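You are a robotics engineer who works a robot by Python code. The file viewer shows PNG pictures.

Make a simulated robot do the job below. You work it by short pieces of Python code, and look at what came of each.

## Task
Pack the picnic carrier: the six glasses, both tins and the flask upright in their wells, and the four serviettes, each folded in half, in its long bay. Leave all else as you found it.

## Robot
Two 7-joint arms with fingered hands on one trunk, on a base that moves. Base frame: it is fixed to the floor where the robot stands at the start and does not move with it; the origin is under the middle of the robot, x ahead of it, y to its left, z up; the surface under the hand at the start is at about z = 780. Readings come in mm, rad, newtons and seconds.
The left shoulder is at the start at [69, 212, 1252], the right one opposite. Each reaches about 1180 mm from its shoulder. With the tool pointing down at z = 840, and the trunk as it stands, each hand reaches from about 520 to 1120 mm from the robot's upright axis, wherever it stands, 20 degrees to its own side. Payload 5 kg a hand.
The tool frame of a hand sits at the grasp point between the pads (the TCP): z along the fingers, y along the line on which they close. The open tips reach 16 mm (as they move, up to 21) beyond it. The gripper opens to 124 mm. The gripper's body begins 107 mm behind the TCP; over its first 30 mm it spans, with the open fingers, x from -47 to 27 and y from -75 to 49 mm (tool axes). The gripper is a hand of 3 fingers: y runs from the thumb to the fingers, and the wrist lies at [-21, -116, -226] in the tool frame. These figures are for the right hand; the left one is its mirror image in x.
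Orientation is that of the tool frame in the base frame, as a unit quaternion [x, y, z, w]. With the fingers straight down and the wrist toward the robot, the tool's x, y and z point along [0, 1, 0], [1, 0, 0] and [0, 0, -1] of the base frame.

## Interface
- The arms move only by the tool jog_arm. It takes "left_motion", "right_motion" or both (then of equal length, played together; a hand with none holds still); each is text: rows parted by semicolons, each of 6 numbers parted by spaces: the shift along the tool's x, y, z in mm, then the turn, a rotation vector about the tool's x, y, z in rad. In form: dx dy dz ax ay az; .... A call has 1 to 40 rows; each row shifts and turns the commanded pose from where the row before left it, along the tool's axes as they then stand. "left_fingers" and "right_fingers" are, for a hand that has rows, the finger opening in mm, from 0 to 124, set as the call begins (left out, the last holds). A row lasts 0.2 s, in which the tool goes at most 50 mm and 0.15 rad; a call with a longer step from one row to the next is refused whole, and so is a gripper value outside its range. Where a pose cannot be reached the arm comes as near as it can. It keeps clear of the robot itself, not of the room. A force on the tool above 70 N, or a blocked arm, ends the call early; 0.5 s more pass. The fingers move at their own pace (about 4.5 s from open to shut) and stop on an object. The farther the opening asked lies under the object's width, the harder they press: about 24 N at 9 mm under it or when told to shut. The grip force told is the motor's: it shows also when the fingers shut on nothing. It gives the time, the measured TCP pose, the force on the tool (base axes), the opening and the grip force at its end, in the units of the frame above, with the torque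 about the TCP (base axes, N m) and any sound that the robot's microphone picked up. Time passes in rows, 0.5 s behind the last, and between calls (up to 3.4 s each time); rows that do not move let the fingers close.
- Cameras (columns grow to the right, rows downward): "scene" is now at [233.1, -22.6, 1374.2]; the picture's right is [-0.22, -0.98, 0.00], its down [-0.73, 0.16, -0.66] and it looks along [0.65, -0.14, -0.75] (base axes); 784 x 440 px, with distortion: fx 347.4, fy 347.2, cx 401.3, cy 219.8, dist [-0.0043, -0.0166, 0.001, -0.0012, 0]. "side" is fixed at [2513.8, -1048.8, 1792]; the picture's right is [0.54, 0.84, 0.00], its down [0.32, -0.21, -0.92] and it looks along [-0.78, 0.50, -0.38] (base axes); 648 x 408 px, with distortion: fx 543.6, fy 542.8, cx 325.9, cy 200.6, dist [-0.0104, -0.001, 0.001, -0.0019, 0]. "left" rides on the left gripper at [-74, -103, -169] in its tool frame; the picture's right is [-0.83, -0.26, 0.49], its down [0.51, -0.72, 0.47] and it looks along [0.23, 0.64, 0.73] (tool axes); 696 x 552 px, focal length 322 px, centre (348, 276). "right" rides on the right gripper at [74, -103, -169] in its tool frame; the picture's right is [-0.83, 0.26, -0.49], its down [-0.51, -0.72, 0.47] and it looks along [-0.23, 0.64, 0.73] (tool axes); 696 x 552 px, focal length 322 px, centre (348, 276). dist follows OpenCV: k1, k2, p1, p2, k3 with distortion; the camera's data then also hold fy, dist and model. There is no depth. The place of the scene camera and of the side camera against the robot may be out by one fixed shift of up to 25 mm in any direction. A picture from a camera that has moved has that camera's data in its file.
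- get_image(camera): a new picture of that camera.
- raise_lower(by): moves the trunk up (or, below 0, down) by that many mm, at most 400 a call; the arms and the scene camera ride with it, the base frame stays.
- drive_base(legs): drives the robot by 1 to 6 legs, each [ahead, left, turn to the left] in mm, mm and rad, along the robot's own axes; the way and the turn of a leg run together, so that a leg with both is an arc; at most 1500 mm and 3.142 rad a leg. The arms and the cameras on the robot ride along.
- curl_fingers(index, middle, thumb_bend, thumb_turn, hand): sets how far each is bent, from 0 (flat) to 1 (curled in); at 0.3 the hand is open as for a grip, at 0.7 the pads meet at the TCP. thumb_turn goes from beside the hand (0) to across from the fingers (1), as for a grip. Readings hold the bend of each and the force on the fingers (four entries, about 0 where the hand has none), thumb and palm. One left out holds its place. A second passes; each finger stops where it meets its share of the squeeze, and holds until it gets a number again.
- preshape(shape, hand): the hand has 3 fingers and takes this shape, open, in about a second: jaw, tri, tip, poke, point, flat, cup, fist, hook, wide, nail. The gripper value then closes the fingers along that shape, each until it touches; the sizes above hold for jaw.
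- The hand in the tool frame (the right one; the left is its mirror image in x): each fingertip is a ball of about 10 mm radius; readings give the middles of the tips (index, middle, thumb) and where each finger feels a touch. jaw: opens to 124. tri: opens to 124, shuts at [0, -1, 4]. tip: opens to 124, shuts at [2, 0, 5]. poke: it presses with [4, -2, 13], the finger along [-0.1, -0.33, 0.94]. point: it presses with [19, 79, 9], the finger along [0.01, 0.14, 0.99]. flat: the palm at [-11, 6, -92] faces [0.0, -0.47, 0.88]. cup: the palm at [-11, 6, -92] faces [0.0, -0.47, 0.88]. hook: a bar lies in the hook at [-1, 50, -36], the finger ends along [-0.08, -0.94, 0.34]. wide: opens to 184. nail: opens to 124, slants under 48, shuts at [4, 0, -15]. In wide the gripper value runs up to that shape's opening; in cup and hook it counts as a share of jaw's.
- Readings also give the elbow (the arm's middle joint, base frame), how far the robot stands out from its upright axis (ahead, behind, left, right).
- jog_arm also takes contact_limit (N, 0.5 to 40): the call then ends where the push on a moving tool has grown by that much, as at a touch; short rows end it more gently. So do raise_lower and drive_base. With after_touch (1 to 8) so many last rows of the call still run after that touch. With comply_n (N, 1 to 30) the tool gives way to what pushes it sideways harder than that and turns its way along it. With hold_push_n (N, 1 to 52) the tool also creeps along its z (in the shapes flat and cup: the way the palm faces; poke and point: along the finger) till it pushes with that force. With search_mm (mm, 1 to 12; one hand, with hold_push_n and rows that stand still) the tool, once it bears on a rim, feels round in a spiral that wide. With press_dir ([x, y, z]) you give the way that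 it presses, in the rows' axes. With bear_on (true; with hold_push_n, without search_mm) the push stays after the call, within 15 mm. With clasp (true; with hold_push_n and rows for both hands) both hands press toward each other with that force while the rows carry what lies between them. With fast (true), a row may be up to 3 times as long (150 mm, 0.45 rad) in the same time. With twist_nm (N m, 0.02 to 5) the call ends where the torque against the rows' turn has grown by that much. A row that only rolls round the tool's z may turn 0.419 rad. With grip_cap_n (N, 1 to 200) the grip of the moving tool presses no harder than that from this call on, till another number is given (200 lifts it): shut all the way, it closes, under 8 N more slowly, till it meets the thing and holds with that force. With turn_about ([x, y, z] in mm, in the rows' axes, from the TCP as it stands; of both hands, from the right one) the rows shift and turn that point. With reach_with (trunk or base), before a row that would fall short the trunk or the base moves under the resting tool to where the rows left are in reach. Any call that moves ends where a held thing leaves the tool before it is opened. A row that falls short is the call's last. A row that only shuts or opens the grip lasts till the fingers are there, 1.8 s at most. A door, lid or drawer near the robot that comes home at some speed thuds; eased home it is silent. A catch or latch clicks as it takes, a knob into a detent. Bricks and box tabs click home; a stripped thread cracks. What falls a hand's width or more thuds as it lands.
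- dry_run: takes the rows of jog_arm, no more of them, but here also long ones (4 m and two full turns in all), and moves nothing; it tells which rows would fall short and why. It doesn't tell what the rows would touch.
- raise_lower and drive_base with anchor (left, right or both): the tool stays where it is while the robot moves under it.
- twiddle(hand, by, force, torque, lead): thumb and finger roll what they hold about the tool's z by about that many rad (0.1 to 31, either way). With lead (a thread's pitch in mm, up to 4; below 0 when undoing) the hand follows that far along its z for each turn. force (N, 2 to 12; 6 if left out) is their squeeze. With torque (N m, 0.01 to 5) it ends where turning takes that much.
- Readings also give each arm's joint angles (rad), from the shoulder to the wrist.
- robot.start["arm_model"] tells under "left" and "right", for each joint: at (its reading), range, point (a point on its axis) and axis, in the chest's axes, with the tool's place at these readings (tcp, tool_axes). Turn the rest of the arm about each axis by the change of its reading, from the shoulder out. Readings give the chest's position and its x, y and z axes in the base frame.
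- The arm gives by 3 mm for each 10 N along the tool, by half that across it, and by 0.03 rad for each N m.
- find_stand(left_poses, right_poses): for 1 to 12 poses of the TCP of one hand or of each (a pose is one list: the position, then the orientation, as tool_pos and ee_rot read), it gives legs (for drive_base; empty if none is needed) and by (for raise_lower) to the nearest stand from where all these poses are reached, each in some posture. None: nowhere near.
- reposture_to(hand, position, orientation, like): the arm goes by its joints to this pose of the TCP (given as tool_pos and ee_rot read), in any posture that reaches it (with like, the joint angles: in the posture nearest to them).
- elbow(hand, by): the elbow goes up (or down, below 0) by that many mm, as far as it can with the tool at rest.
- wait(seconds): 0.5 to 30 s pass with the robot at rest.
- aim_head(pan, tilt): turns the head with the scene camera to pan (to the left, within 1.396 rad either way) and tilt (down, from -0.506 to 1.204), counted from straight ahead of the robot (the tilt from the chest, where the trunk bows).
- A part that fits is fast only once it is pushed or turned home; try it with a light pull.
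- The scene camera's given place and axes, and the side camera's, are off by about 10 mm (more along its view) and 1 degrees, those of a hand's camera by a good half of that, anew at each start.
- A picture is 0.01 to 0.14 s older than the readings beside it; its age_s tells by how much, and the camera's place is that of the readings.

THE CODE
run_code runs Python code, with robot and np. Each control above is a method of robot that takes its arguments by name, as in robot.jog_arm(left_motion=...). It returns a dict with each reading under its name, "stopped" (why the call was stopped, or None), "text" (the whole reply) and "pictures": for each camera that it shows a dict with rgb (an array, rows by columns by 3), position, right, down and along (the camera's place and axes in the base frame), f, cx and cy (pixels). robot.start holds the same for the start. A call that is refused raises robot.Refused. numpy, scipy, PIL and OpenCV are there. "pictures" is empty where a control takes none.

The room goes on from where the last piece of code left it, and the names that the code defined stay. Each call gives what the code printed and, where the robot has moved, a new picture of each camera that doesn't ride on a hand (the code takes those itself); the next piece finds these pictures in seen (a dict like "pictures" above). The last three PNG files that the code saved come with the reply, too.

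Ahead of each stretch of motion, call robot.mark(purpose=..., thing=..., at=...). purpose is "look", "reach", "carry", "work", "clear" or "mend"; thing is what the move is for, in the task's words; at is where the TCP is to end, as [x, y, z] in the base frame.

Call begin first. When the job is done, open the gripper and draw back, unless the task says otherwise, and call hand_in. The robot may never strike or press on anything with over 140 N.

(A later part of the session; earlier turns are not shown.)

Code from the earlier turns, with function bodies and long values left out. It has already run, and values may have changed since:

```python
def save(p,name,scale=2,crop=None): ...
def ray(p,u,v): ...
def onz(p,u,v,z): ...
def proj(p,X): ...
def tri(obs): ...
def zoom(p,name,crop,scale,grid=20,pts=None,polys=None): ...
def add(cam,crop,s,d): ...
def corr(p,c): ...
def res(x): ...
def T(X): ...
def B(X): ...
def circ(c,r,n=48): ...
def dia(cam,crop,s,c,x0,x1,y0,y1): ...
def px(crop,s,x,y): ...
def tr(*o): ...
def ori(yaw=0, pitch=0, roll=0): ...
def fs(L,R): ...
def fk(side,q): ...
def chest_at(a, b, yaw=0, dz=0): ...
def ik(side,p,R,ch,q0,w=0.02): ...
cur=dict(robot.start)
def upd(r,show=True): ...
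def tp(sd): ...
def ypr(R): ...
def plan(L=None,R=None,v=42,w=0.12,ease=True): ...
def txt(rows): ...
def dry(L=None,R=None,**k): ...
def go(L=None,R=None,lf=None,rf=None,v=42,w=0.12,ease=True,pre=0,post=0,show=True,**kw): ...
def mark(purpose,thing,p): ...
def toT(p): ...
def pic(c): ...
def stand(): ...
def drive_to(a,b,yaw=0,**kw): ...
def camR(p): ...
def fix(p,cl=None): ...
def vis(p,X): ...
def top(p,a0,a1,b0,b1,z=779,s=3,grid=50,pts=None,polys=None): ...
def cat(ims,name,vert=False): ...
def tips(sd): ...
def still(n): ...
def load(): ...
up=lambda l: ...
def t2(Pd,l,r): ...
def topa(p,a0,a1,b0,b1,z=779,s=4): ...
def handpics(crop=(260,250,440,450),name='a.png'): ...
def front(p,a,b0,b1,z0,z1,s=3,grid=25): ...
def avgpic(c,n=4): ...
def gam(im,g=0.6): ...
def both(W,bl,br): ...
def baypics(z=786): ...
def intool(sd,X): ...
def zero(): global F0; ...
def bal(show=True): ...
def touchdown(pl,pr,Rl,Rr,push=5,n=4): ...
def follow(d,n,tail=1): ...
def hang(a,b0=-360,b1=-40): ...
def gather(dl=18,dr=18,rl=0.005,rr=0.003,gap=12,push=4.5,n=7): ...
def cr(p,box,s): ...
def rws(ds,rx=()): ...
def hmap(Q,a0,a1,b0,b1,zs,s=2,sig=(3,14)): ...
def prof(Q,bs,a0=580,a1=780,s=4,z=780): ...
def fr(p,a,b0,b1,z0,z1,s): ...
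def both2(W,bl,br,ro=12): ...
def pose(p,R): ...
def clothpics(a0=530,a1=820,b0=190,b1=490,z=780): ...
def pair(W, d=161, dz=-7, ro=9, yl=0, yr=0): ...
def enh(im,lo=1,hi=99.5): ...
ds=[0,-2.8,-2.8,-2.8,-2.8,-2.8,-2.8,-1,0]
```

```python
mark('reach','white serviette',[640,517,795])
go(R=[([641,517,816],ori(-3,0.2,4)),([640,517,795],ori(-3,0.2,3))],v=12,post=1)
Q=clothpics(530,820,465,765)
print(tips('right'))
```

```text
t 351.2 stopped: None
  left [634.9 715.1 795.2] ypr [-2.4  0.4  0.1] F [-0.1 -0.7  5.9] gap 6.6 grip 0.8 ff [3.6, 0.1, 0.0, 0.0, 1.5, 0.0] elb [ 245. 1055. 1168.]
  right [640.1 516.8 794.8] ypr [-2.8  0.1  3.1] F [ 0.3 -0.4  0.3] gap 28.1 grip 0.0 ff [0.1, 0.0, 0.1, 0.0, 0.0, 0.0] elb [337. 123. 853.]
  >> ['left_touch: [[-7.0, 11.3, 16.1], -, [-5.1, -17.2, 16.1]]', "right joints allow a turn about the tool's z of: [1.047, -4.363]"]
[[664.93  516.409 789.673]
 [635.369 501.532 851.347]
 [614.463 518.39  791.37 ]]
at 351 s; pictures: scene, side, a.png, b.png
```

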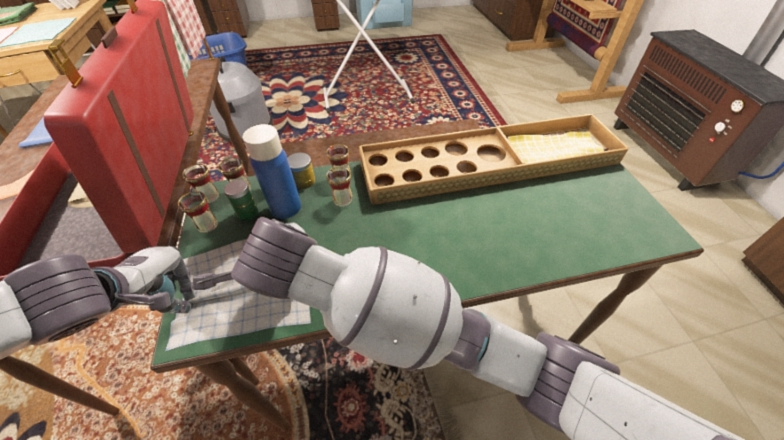

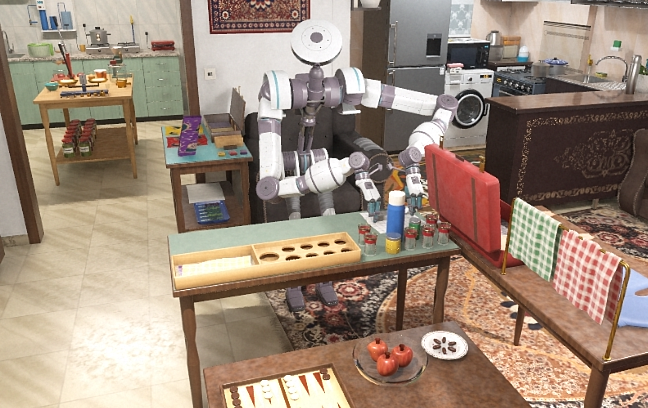

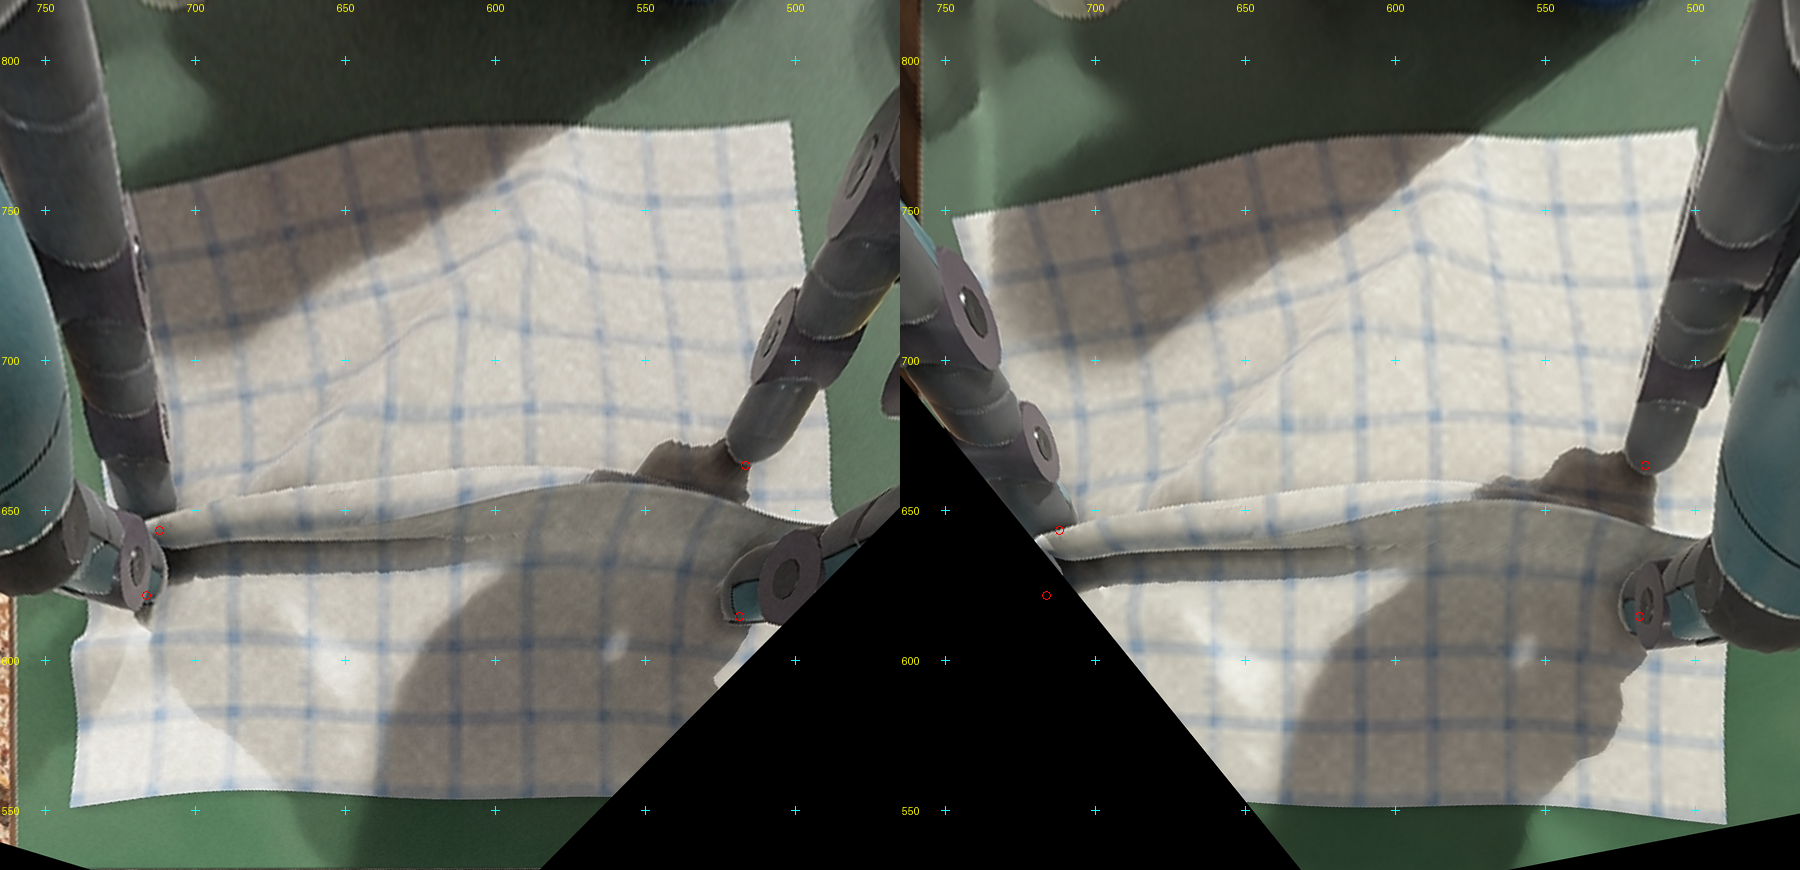

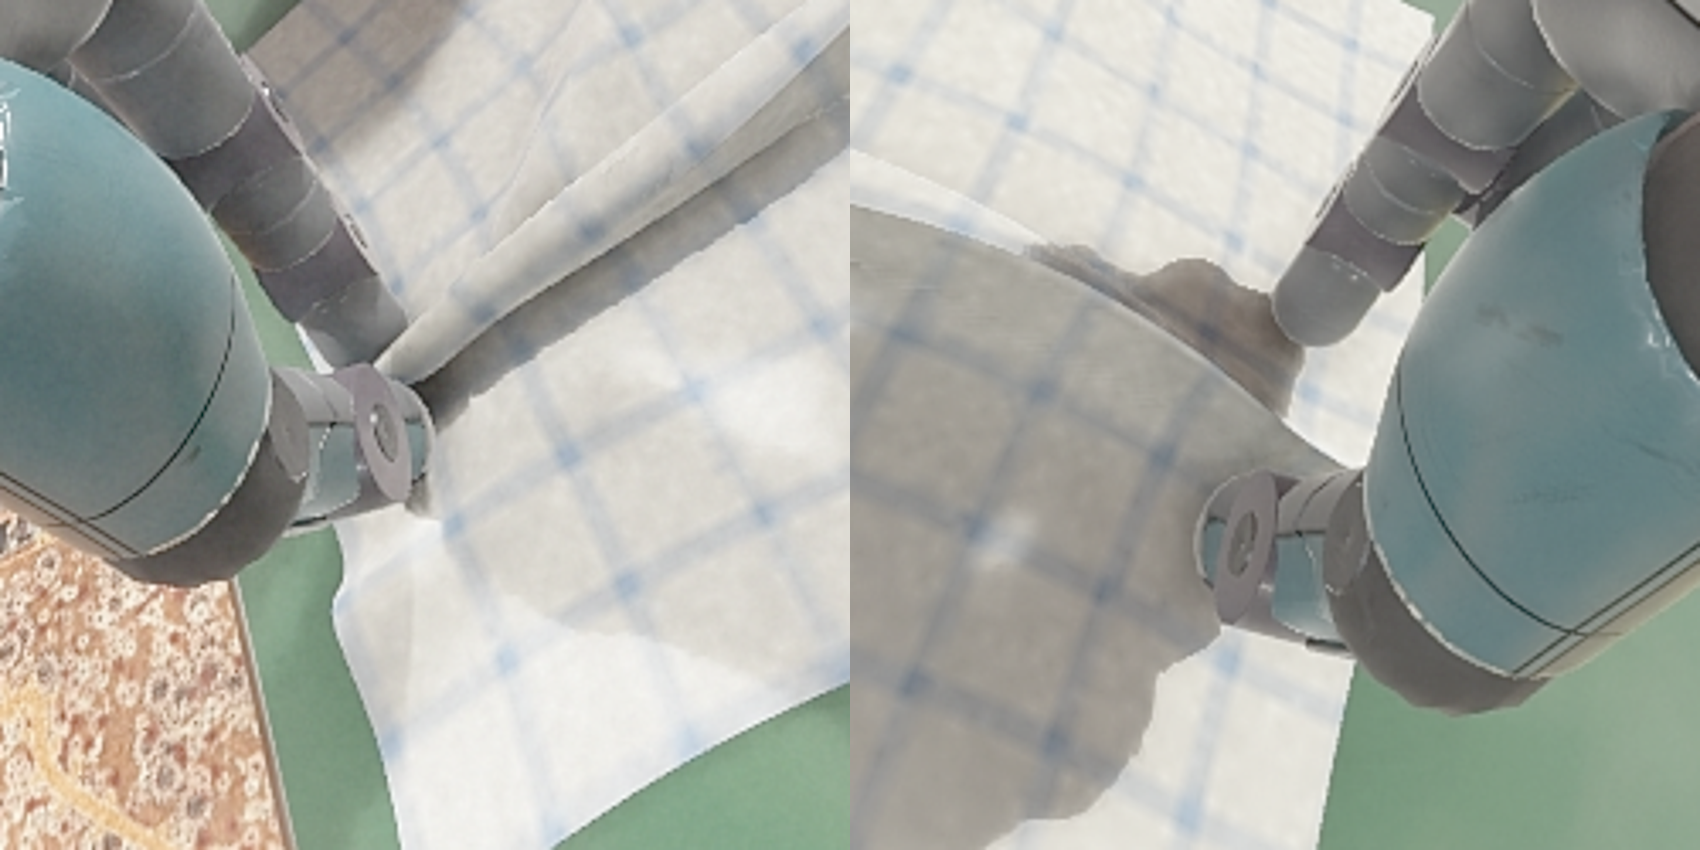

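```python
mark('work','white serviette',[638,510,794])
go(R=[([646,513,798],ori(-2,0.1,1)),([651,510,796.5],ori(-1,0.1,0))],rf=40,v=5,w=0.03,post=1,show=False,grip_cap_n=200); zero()
upd(robot.jog_arm(right_motion=still(4),hold_push_n=4.5)); bal()
print(tips('right'))
```

```text
t 353.3 stopped: None
  left [634.8 715.2 795.2] ypr [-2.4  0.4  0.1] F [ 0.4 -0.9  5.6] gap 6.6 grip 0.4 ff [3.6, 0.0, 0.1, 0.0, 1.0, 0.1] elb [ 245. 1055. 1168.]
  right [651.3 509.9 793.9] ypr [-1.   0.3  0.2] F [-0.1 -0.4  5.3] gap 38.2 grip 0.0 ff [3.8, 0.0, 0.1, 0.1, 1.3, 0.0] elb [346. 121. 860.]
  >> ['left_mean force: [-0.02, -0.68, 5.45]', 'left_touch: [[-7.2, 11.0, 15.7], -, [-5.5, -17.6, 15.8]]', 'right_mean force: [-0.13, -0.5, 2.46]', 'right_touch: [[5.5, 31.8, 17.1], -, [3.6, -35.8, 16.4]]', "right joints allow a turn about the tool's z of: [1.047, -4.363]"]
left push -0.7 acts at y 97.2 Fy 0.7 [[-3.2, 8.7, 4.6], [0.6, -13.5, 2.9]]
right push 5.0 acts at y 8.4 Fy 0.0 [[0.9, 29.2, 5.3], [0.1, -29.9, 3.5]]
[[680.588 510.272 788.755]
 [646.931 497.23  851.134]
 [621.475 510.494 790.245]]
at 353 s; pictures: scene, side
```

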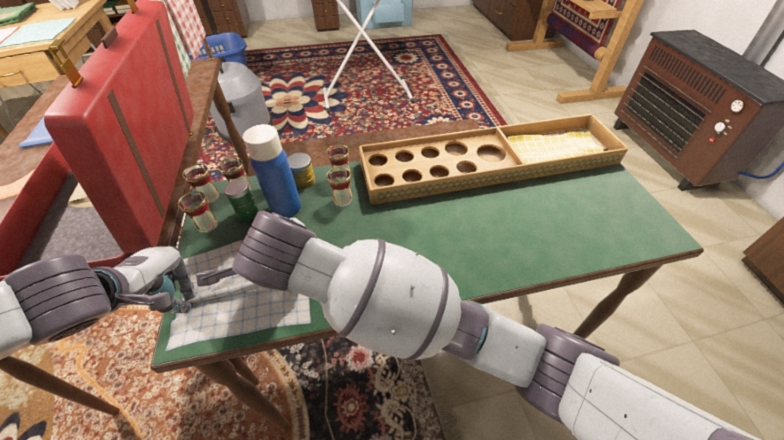

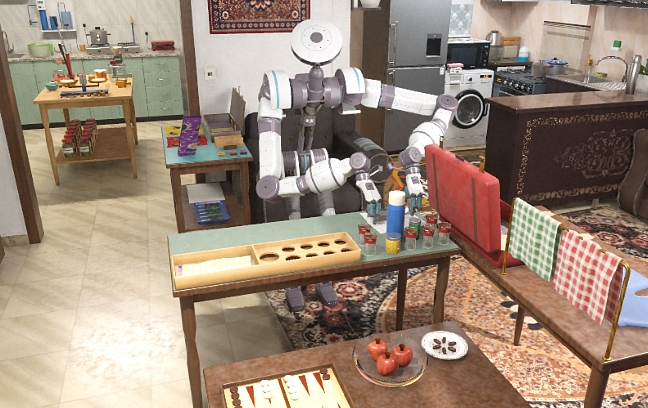

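```python
ds=[0,-2.8,-2.8,-2.8,-2.8,-2.8,0,0]
r=upd(robot.jog_arm(right_motion=rws(ds),right_fingers=12,hold_push_n=4.5,grip_cap_n=200)); bal()
Q=clothpics(530,820,465,765)
cat([enh(top(fix(Q[c]),590,730,470,750,z=780,s=6,grid=0)) for c in ['left','right']],'b.png',vert=True)
```

```text
t 356.1 stopped: stopped in row 6 (right hand): the held thing left the tool; the commanded pose is now the measured one
  left [634.9 715.3 795.9] ypr [-2.4  0.1  0.2] F [-0.8 -0.   0.8] gap 6.2 grip 1.3 ff [0.6, 0.1, 0.1, 0.1, 0.0, 0.0] elb [ 245. 1055. 1168.]
  right [643.5 510.5 794.5] ypr [-1.   0.6  0.1] F [ 0.2 -0.4  0.3] gap 12.5 grip 0.0 ff [0.0, 0.0, 0.1, 0.1, 0.0, 0.1] elb [342. 120. 857.]
  >> ['left_touch: [[-6.4, 12.1, 16.4], -, -]', "right joints allow a turn about the tool's z of: [1.047, -4.363]", 'stopped in row 6 (right hand): the held thing left the tool; the commanded pose is now the measured one']
left push -5.5 acts at y 61.8 Fy -0.5 [[-2.2, 10.6, 5.4], [-0.1, -14.4, 2.2]]
right push -0.0 acts at y -94.5 Fy 0.3 [[2.7, 16.5, 5.4], [0.3, -17.2, 3.7]]
at 356 s; pictures: scene, side, a.png, b.png
```

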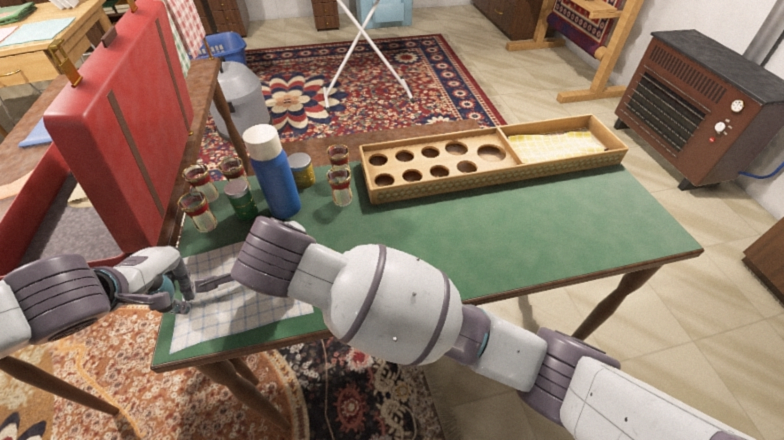

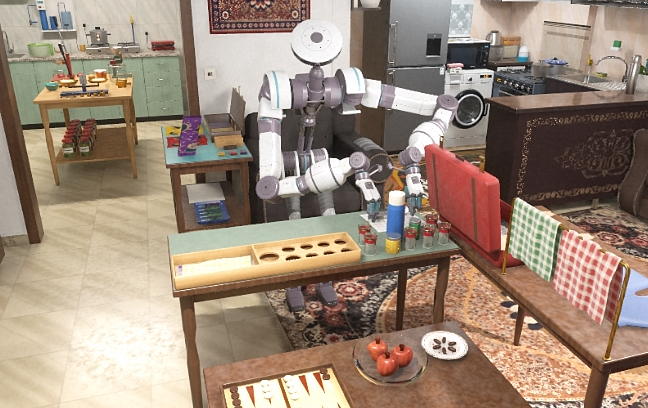

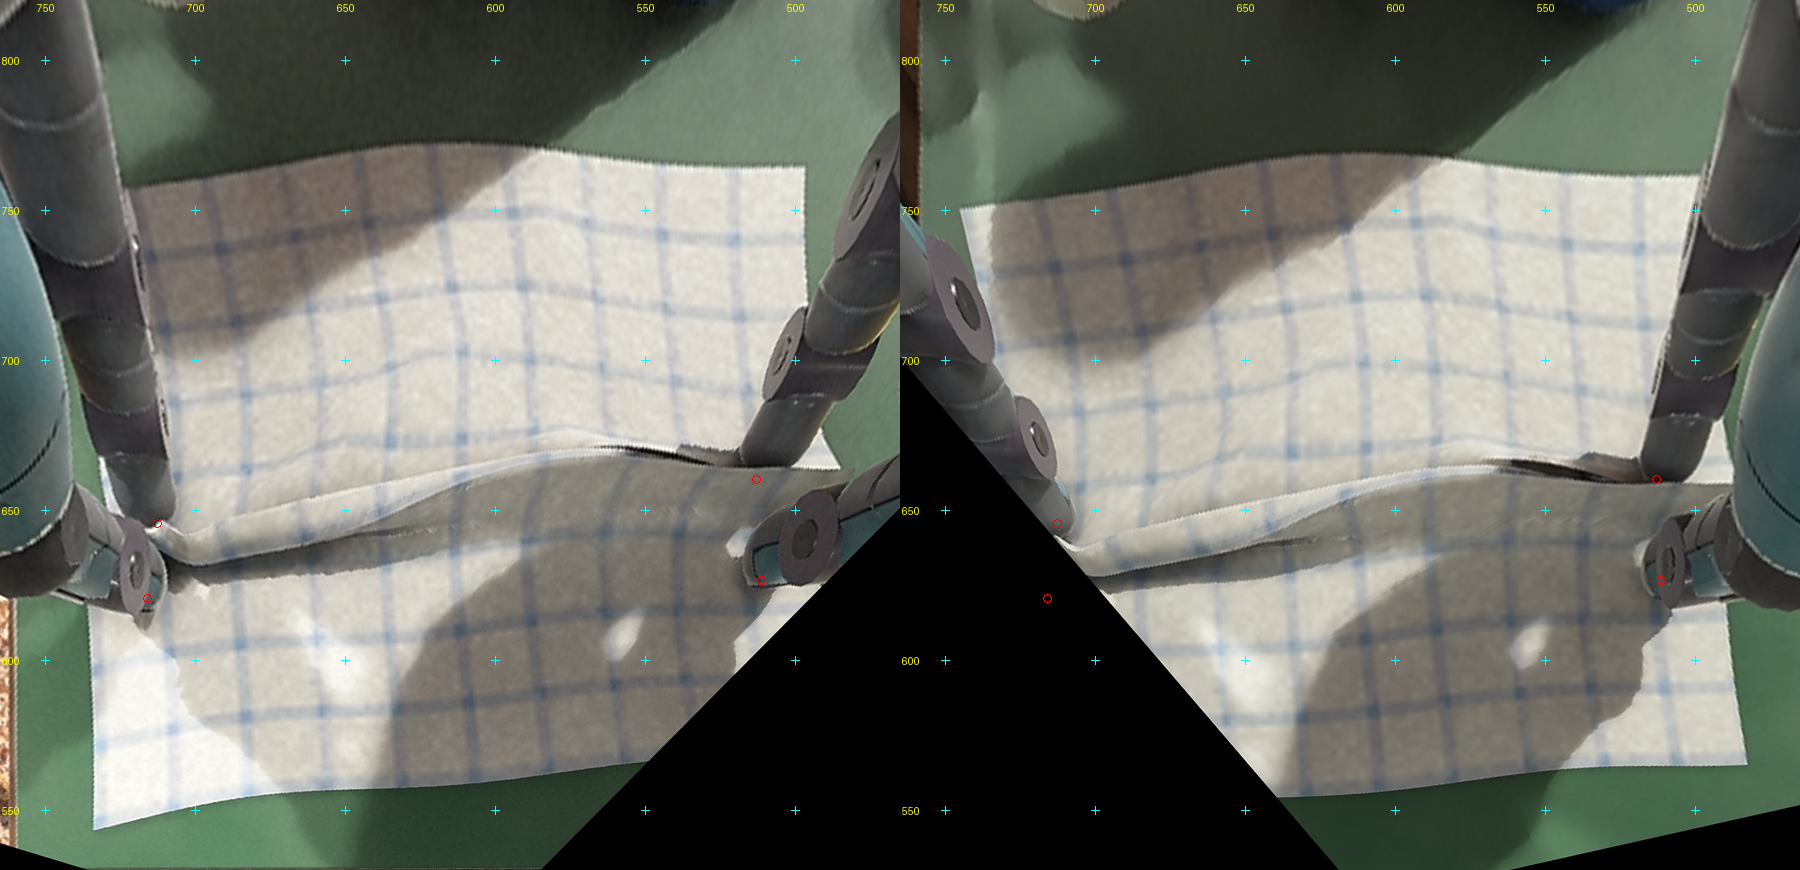

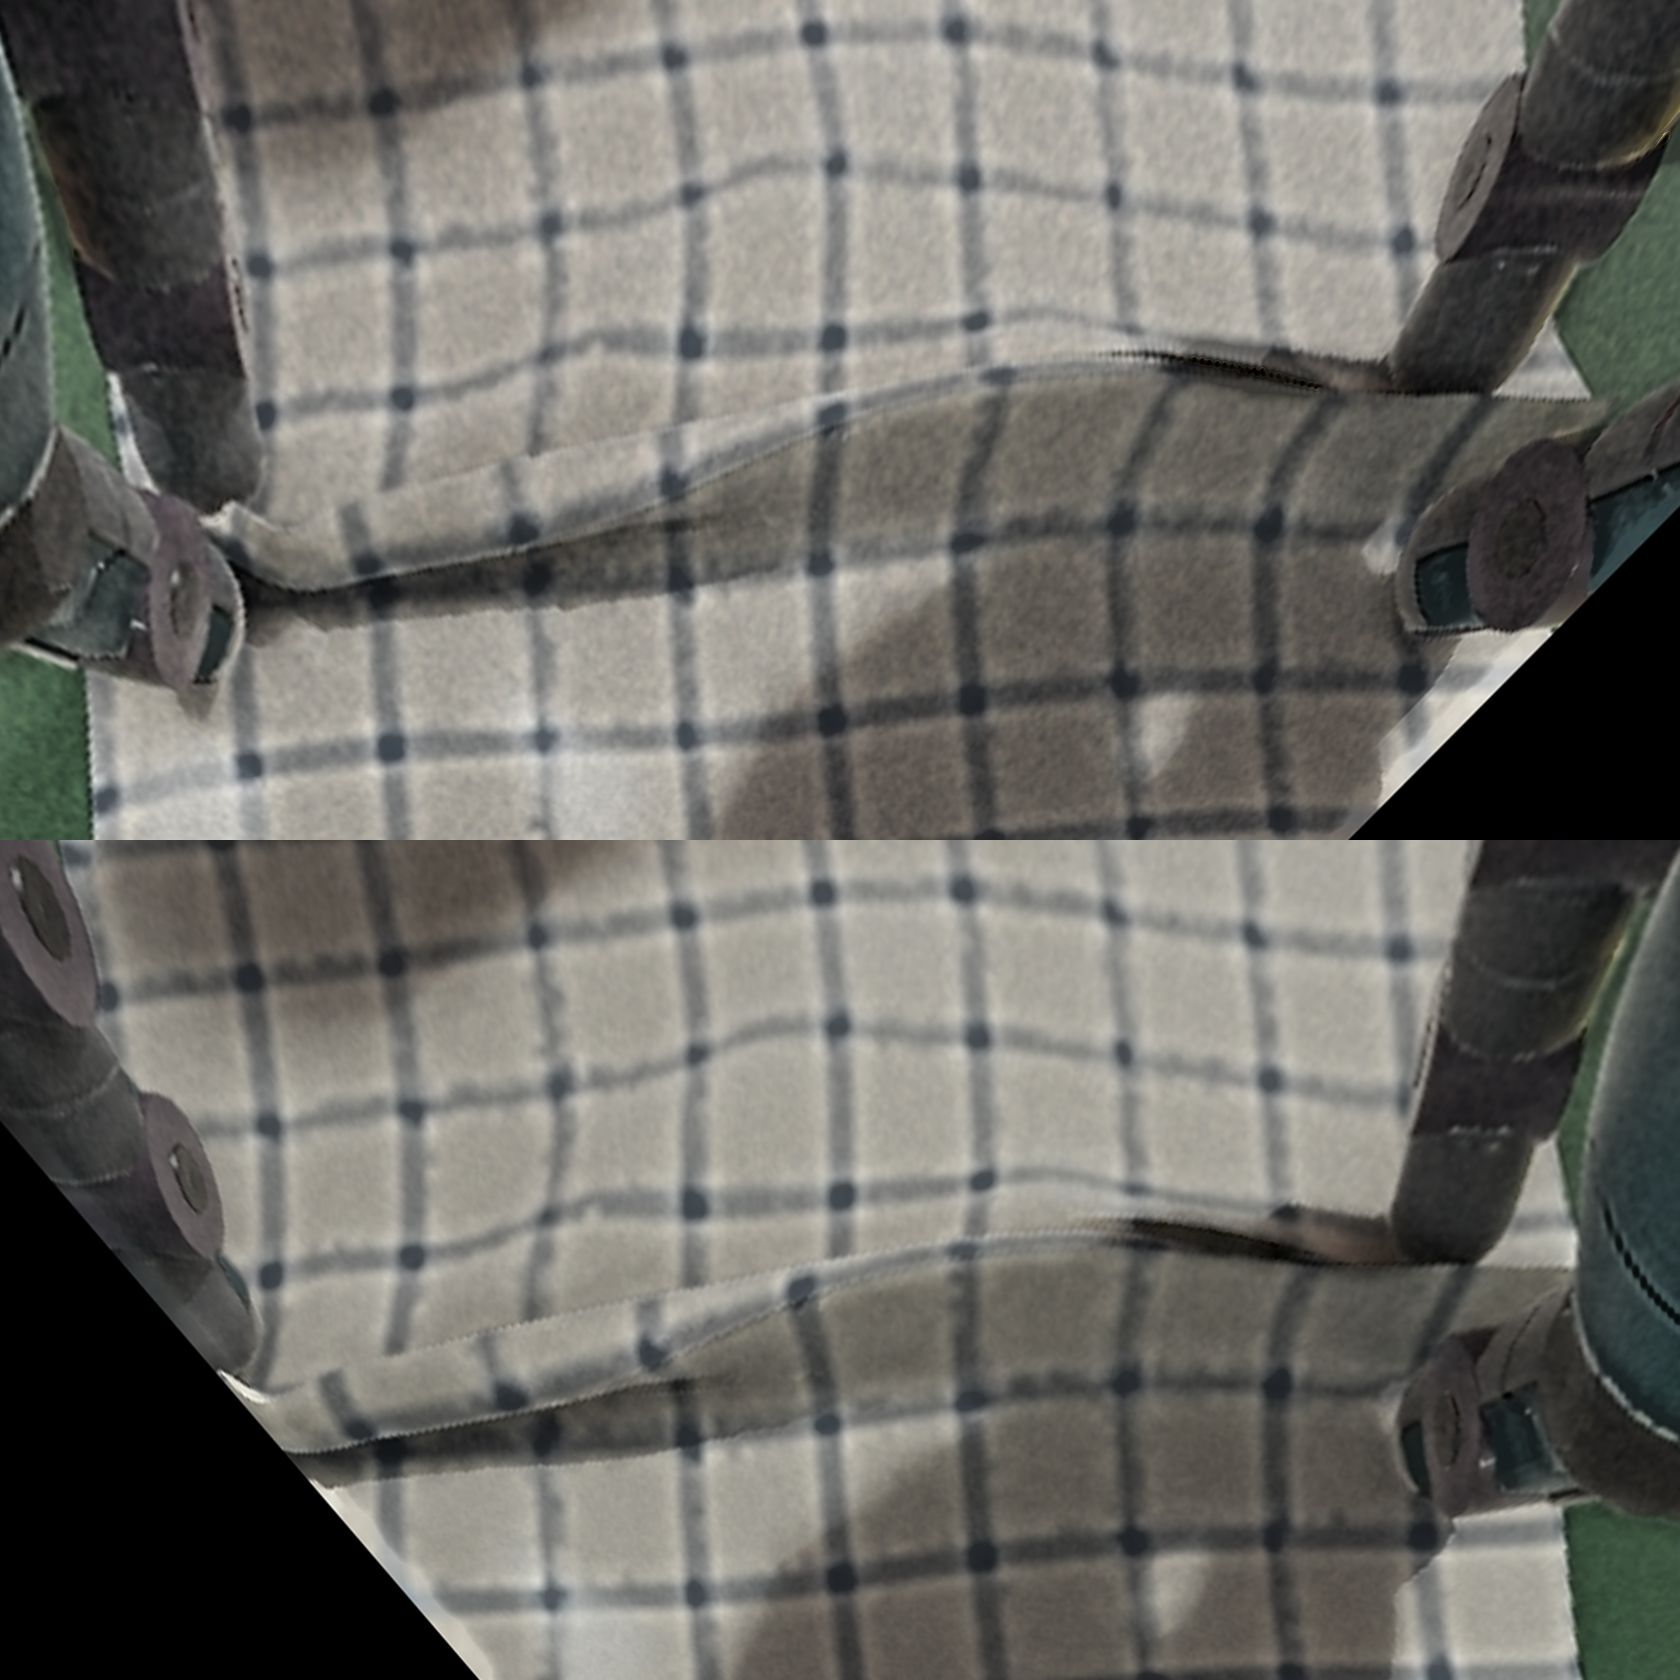

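```python
mark('carry','white serviette',[637,714,836])
r=upd(robot.jog_arm(left_motion=rws([0,0,0,0,0]),right_motion=rws([0,1,1,0,0]),left_fingers=0,right_fingers=0,grip_cap_n=12))
pl,Rl=tp('left'); pr,Rr=tp('right')
r=go(L=[(pl+[0,-0.5,8],Rl),(pl+[2,-1.5,40],Rl)],R=[(pr+[0,0.5,8],Rr),(pr+[-3,1.5,41],Rr)],v=[4,12])
print(cur['left_fingertips'],cur['right_fingertips'])
Q=clothpics(530,820,465,765)
```

```text
t 358.6 stopped: None
  left [635.3 715.1 795.7] ypr [-2.4  0.1  0.2] F [-0.2 -0.1  1.9] gap 3.1 grip 11.9 ff [0.1, 0.0, 0.0, 0.1, 0.0, 0.0] elb [ 246. 1056. 1168.]
  right [644.5 510.7 795.2] ypr [-1.   0.6  0.2] F [-1.2 -0.2  2.2] gap 0.0 grip 12.4 ff [0.0, 0.1, 0.0, 0.0, 2.1, 0.0] elb [343. 122. 858.]
  >> ['left_mean force: [-0.1, -0.02, 1.7]', 'right_mean force: [-1.19, 0.24, 2.29]', 'right_touch: [-, -, [4.6, -18.4, 17.4]]', "left joints allow a turn about the tool's z of: [3.84, -1.92]", "right joints allow a turn about the tool's z of: [1.047, -4.363]"]
t 360.4 stopped: None
  left [637.4 713.5 834.6] ypr [-2.4  0.1  0.2] F [-0.3  0.2 -0.2] gap 3.1 grip 11.6 ff [0.0, 0.0, 0.1, 0.1, 0.0, 0.0] elb [ 241. 1060. 1180.]
  right [642.6 512.3 834.9] ypr [-1.   0.6  0.1] F [ 0.1 -0.1  0.3] gap 0.0 grip 12.4 ff [0.1, 0.0, 0.0, 0.1, 0.0, 0.0] elb [356. 131. 865.]
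  >> ["left joints allow a turn about the tool's z of: [3.84, -1.92]", "right joints allow a turn about the tool's z of: [0.349, -4.363]"]
[[-3.9, 7.0, 3.8], [12.1, -2.9, -70.1], [-0.2, -13.1, 3.2]] [[3.5, 8.0, 6.0], [-13.0, -2.9, -71.5], [-0.4, -10.6, 4.6]]
at 361 s; pictures: scene, side, a.png, b.png
```

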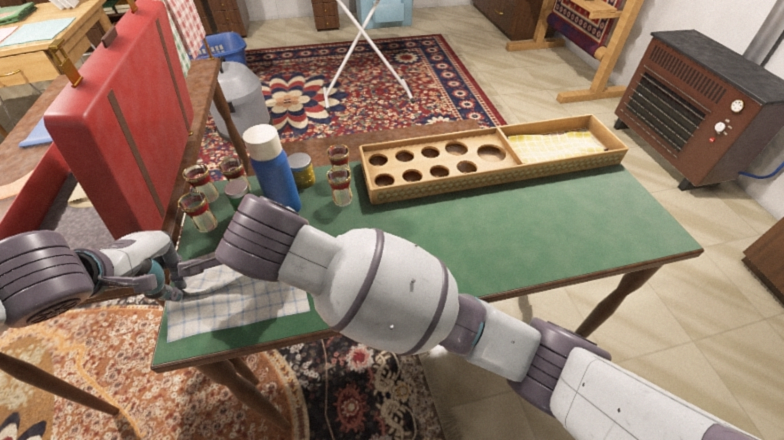

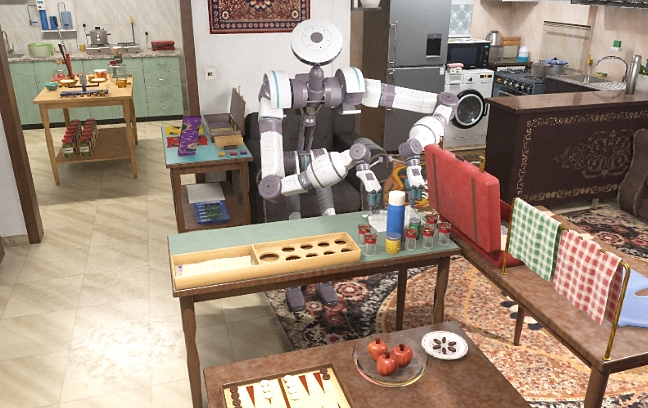

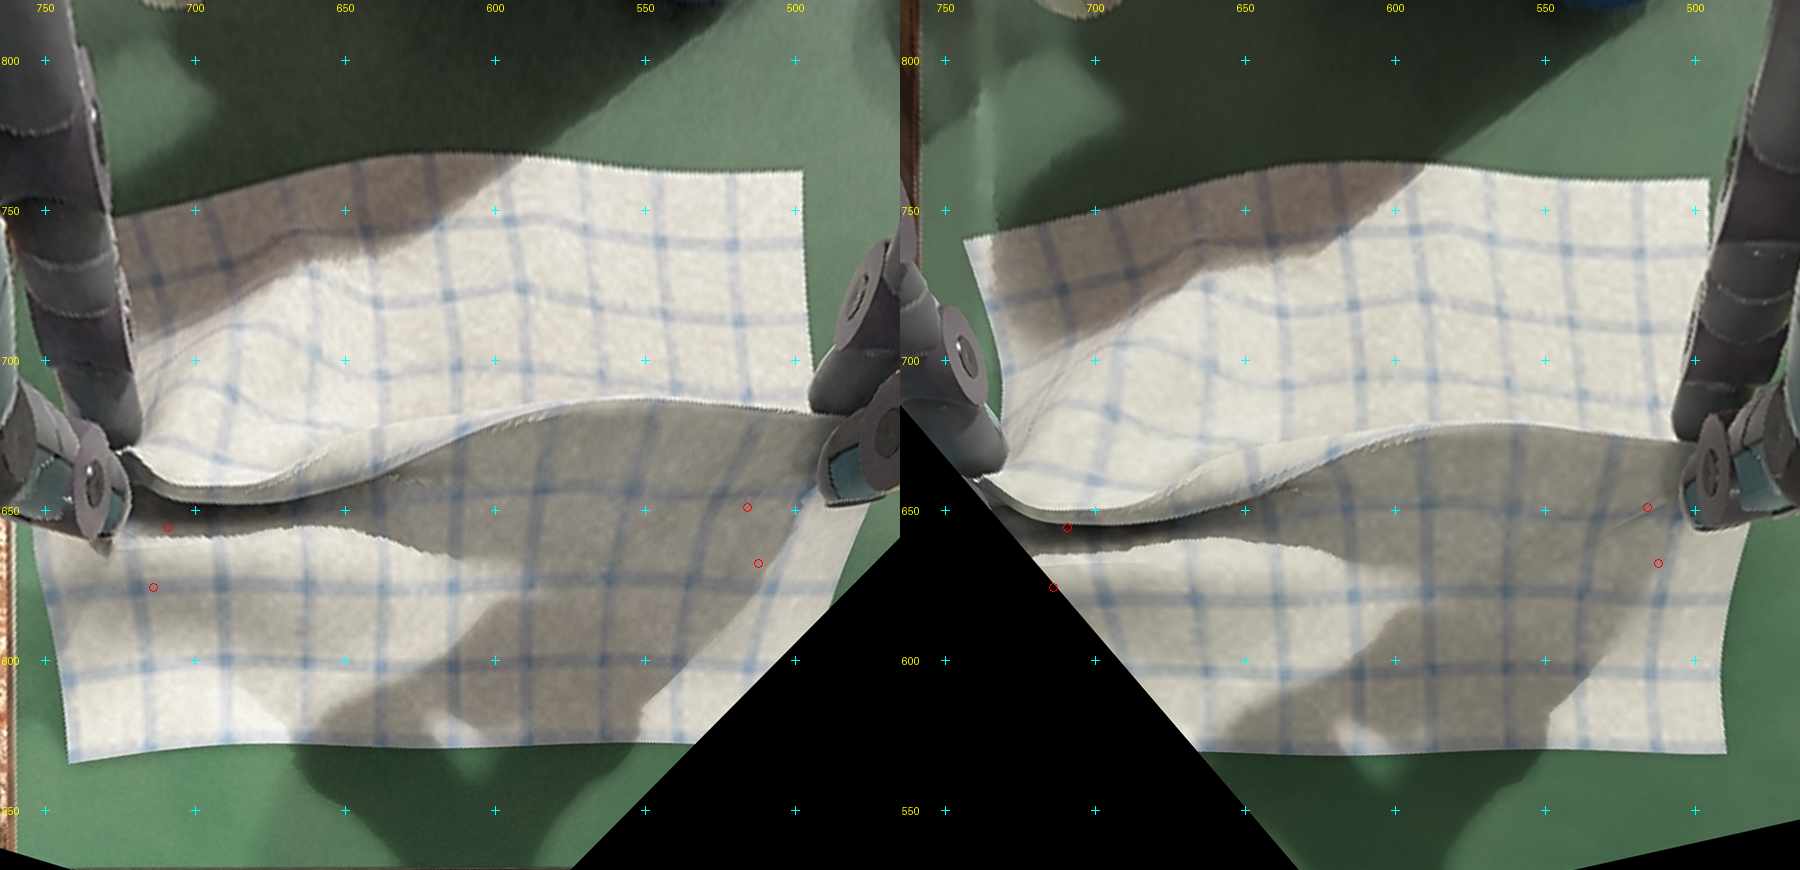

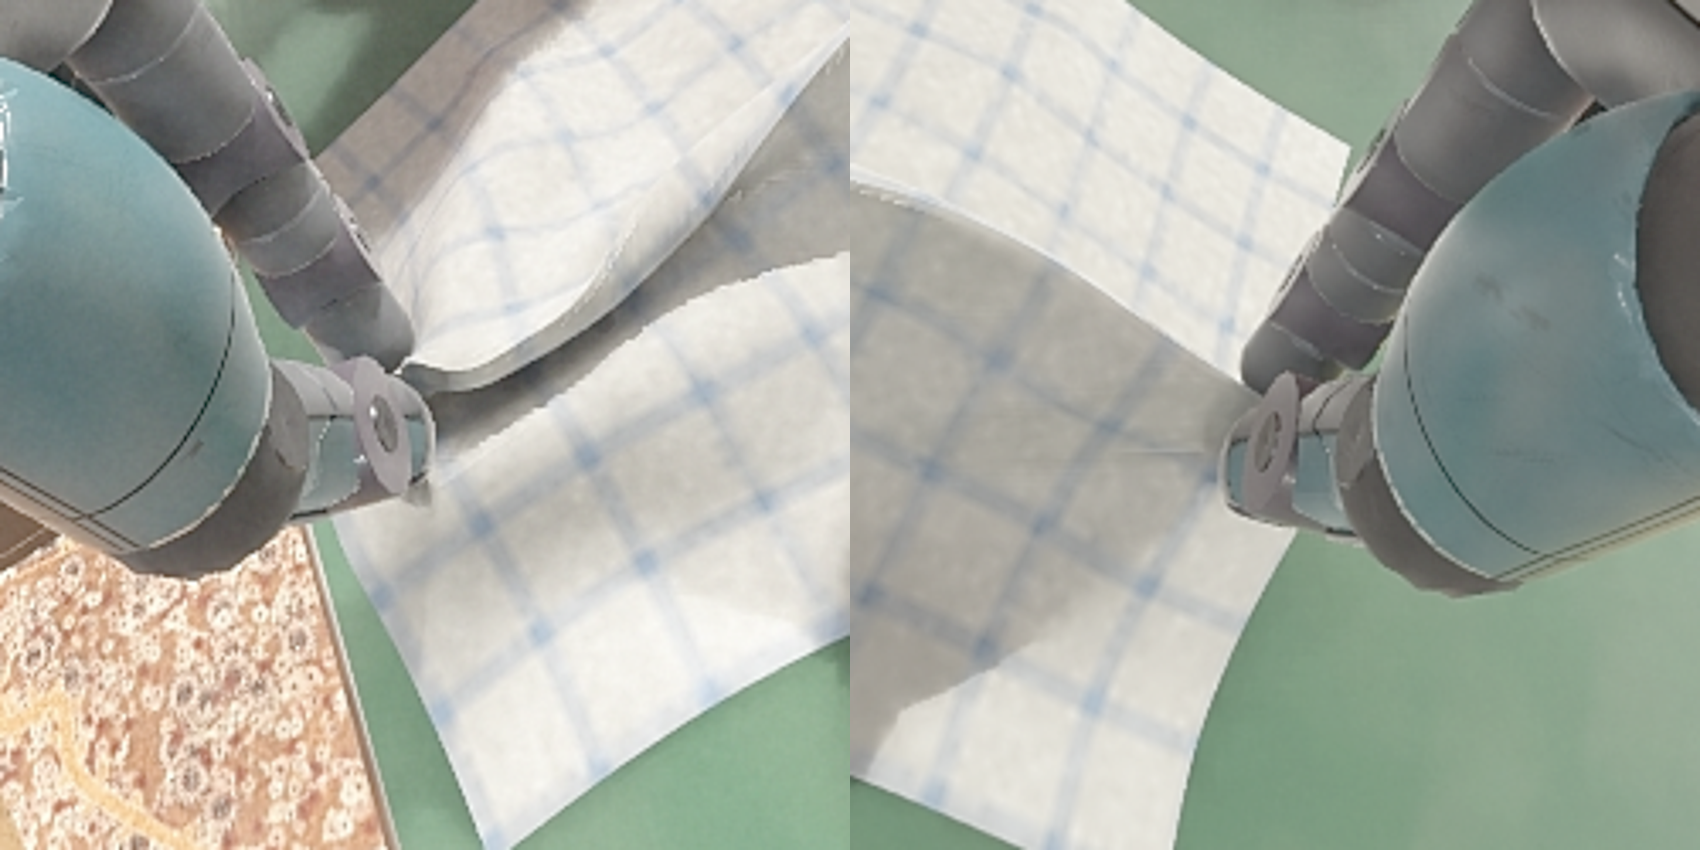

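```python
W=[(642,706,895,0),(650,660,955,0),(680,440,985,0),(740,240,992,0),(800,180,992,0)]
pp=pair(W,d=201,dz=0,ro=0)
d=dry(**pp)
if 'every row' in d['text']:
    mark('carry','white serviette',[800,-99,992])
    r=go(**pp,v=[22,30,42,42,28])
    if not r['stopped']:
        drive_to(10,124)
        hang(800)
```

```text
17 rows: every row is in reach
left fingertips at the last pose, as now bent (base frame): [[824.0, -42.0, 990.0], [818.0, -23.0, 1065.0], [805.0, -33.0, 991.0]]
right fingertips at the last pose, as now bent (base frame): [[775.0, -230.0, 986.0], [761.0, -242.0, 1063.0], [756.0, -230.0, 987.0]]
t 369.5 stopped: None
  left [798.2 180.5 993.9] ypr [-0.4  0.2  0.1] F [-0.2 -0.1  0.3] gap 3.1 grip 12.1 ff [0.1, 0.0, 0.1, 0.0, 0.1, 0.0] elb [ 557.  627. 1192.]
  right [799.9 -20.5 991.8] ypr [ 0.3 -0.4 -0.1] F [ 0.  -0.4  0.2] gap 0.0 grip 11.9 ff [0.1, 0.0, 0.1, 0.0, 0.1, 0.0] elb [ 306. -169. 1029.]
  >> ["left joints allow a turn about the tool's z of: [2.618, -1.745]", "right joints allow a turn about the tool's z of: [0.873, -3.142]"]
t 372.5 stopped: None
  left [ 798.2 -100.6  993.6] ypr [-0.3  0.2  0.1] F [-0.1 -0.1  0. ] gap 3.1 grip 12.0 ff [0.0, 0.1, 0.0, 0.0, 0.1, 0.0] elb [ 555.  347. 1192.]
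  right [ 800.6 -301.6  991.5] ypr [ 0.3 -0.3 -0. ] F [ 0.3 -0.3 -0.1] gap 0.0 grip 11.8 ff [0.1, 0.0, 0.0, 0.0, 0.0, 0.1] elb [ 306. -450. 1029.]
stand (array([ 10.638, 119.413]), np.float64(-0.001597980762545248))
at 375 s; pictures: scene, side, b.png, a.png
```

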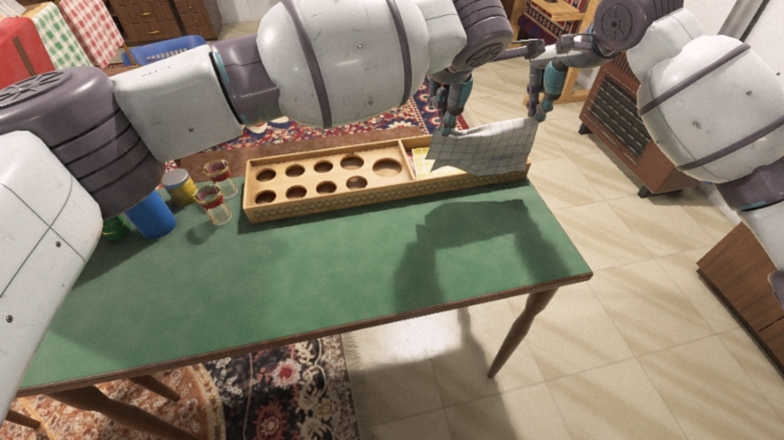

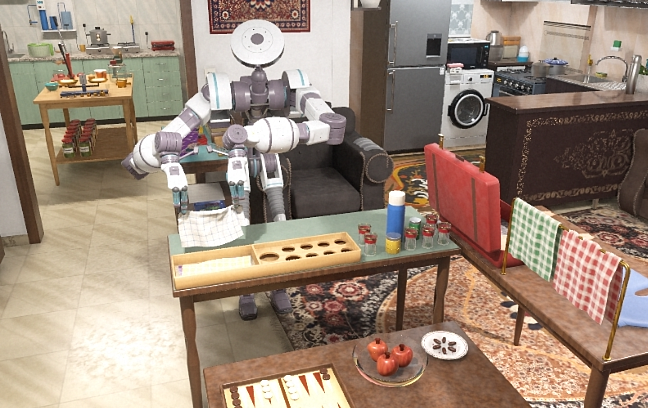

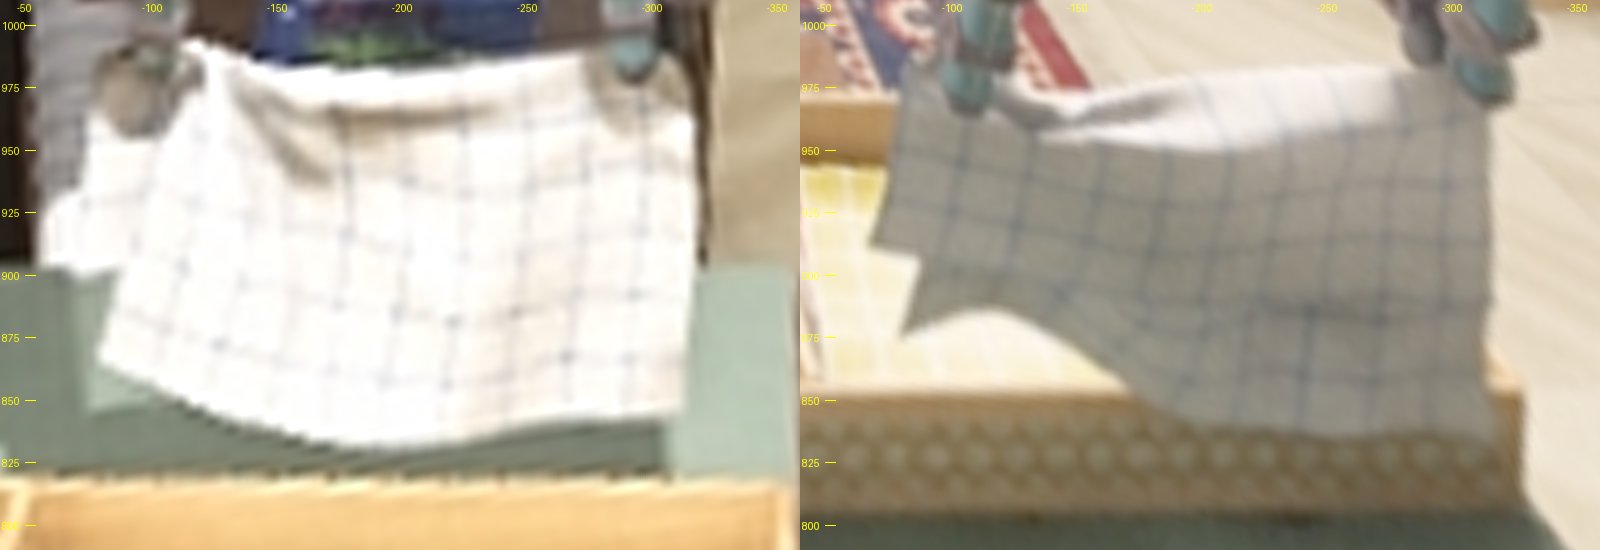

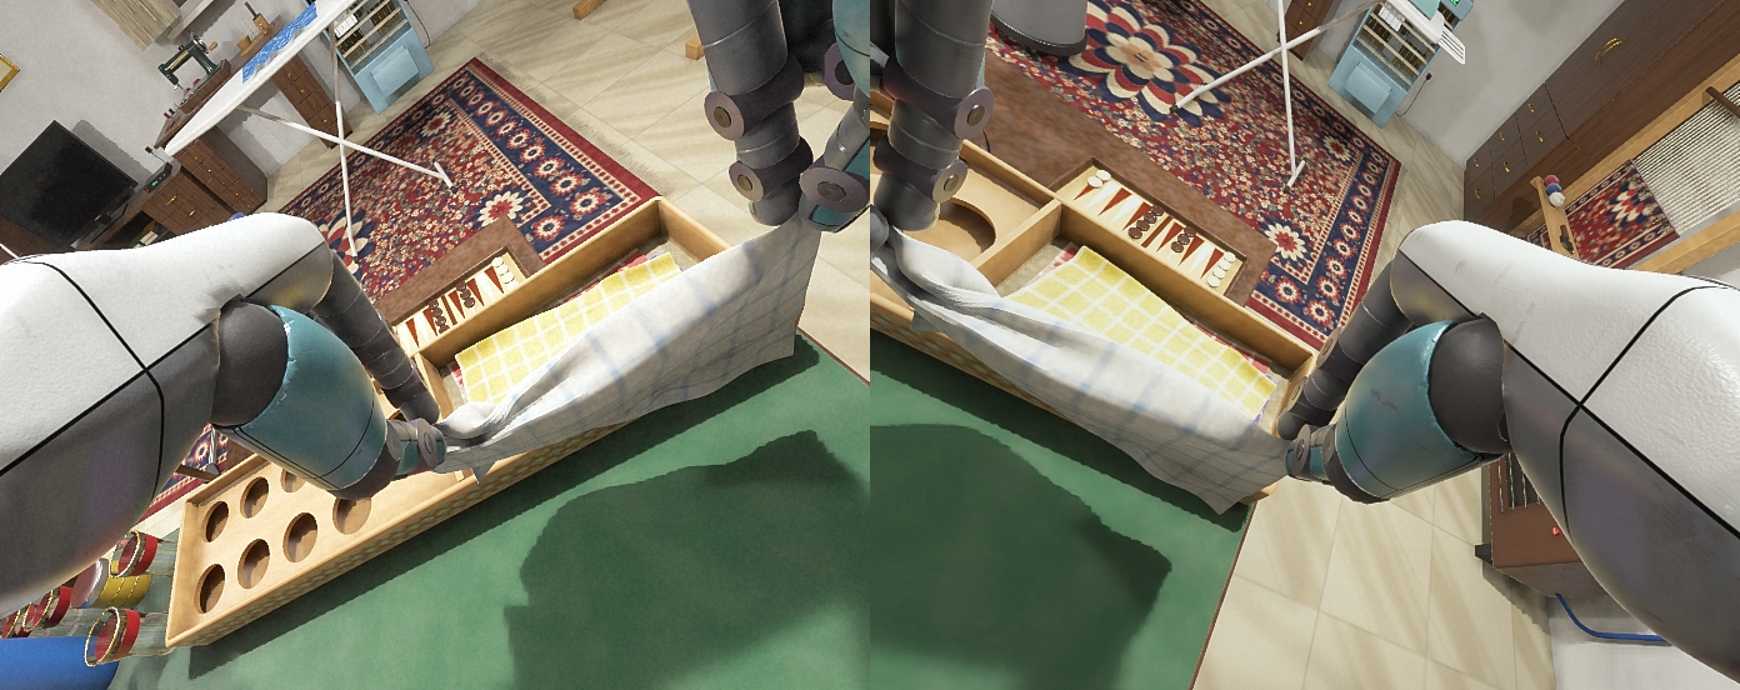

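```python
def pr2(W,bl=-100,d=202,pl=0):
    # W: (a, z right, dz left, pitch)
    return dict(L=[([a,bl,z+dz],ori(0,p+pl,0)) for a,z,dz,p in W],R=[([a,bl-d,z],ori(0,p,0)) for a,z,dz,p in W])
W=[(838,990,-2,0),(846,972,-14,0),(845,954,-18,0),(858,939,-18,0),(864,927,-18,0)]
mark('carry','white serviette',[864,-302,927])
r=go(**pr2(W),v=[20,14,12,12,12])
hang(864)
```

```text
t 377.6 stopped: None
  left [864.  -98.8 909.7] ypr [-0.4  0.2  0. ] F [-0.2  0.   0.3] gap 2.0 grip 11.8 ff [0.1, 0.0, 0.0, 0.0, 0.0, 0.0] elb [ 549.  319. 1154.]
  right [ 864.3 -301.   927.4] ypr [-0.2  0.1 -0.2] F [ 0.2 -0.3  0.1] gap 0.0 grip 12.1 ff [0.1, 0.1, 0.0, 0.0, 0.0, 0.0] elb [ 339. -412. 1010.]
  >> ["left joints allow a turn about the tool's z of: [1.92, -1.222]", "right joints allow a turn about the tool's z of: [1.047, -2.094]"]
at 380 s; pictures: scene, side, b.png, a.png
```

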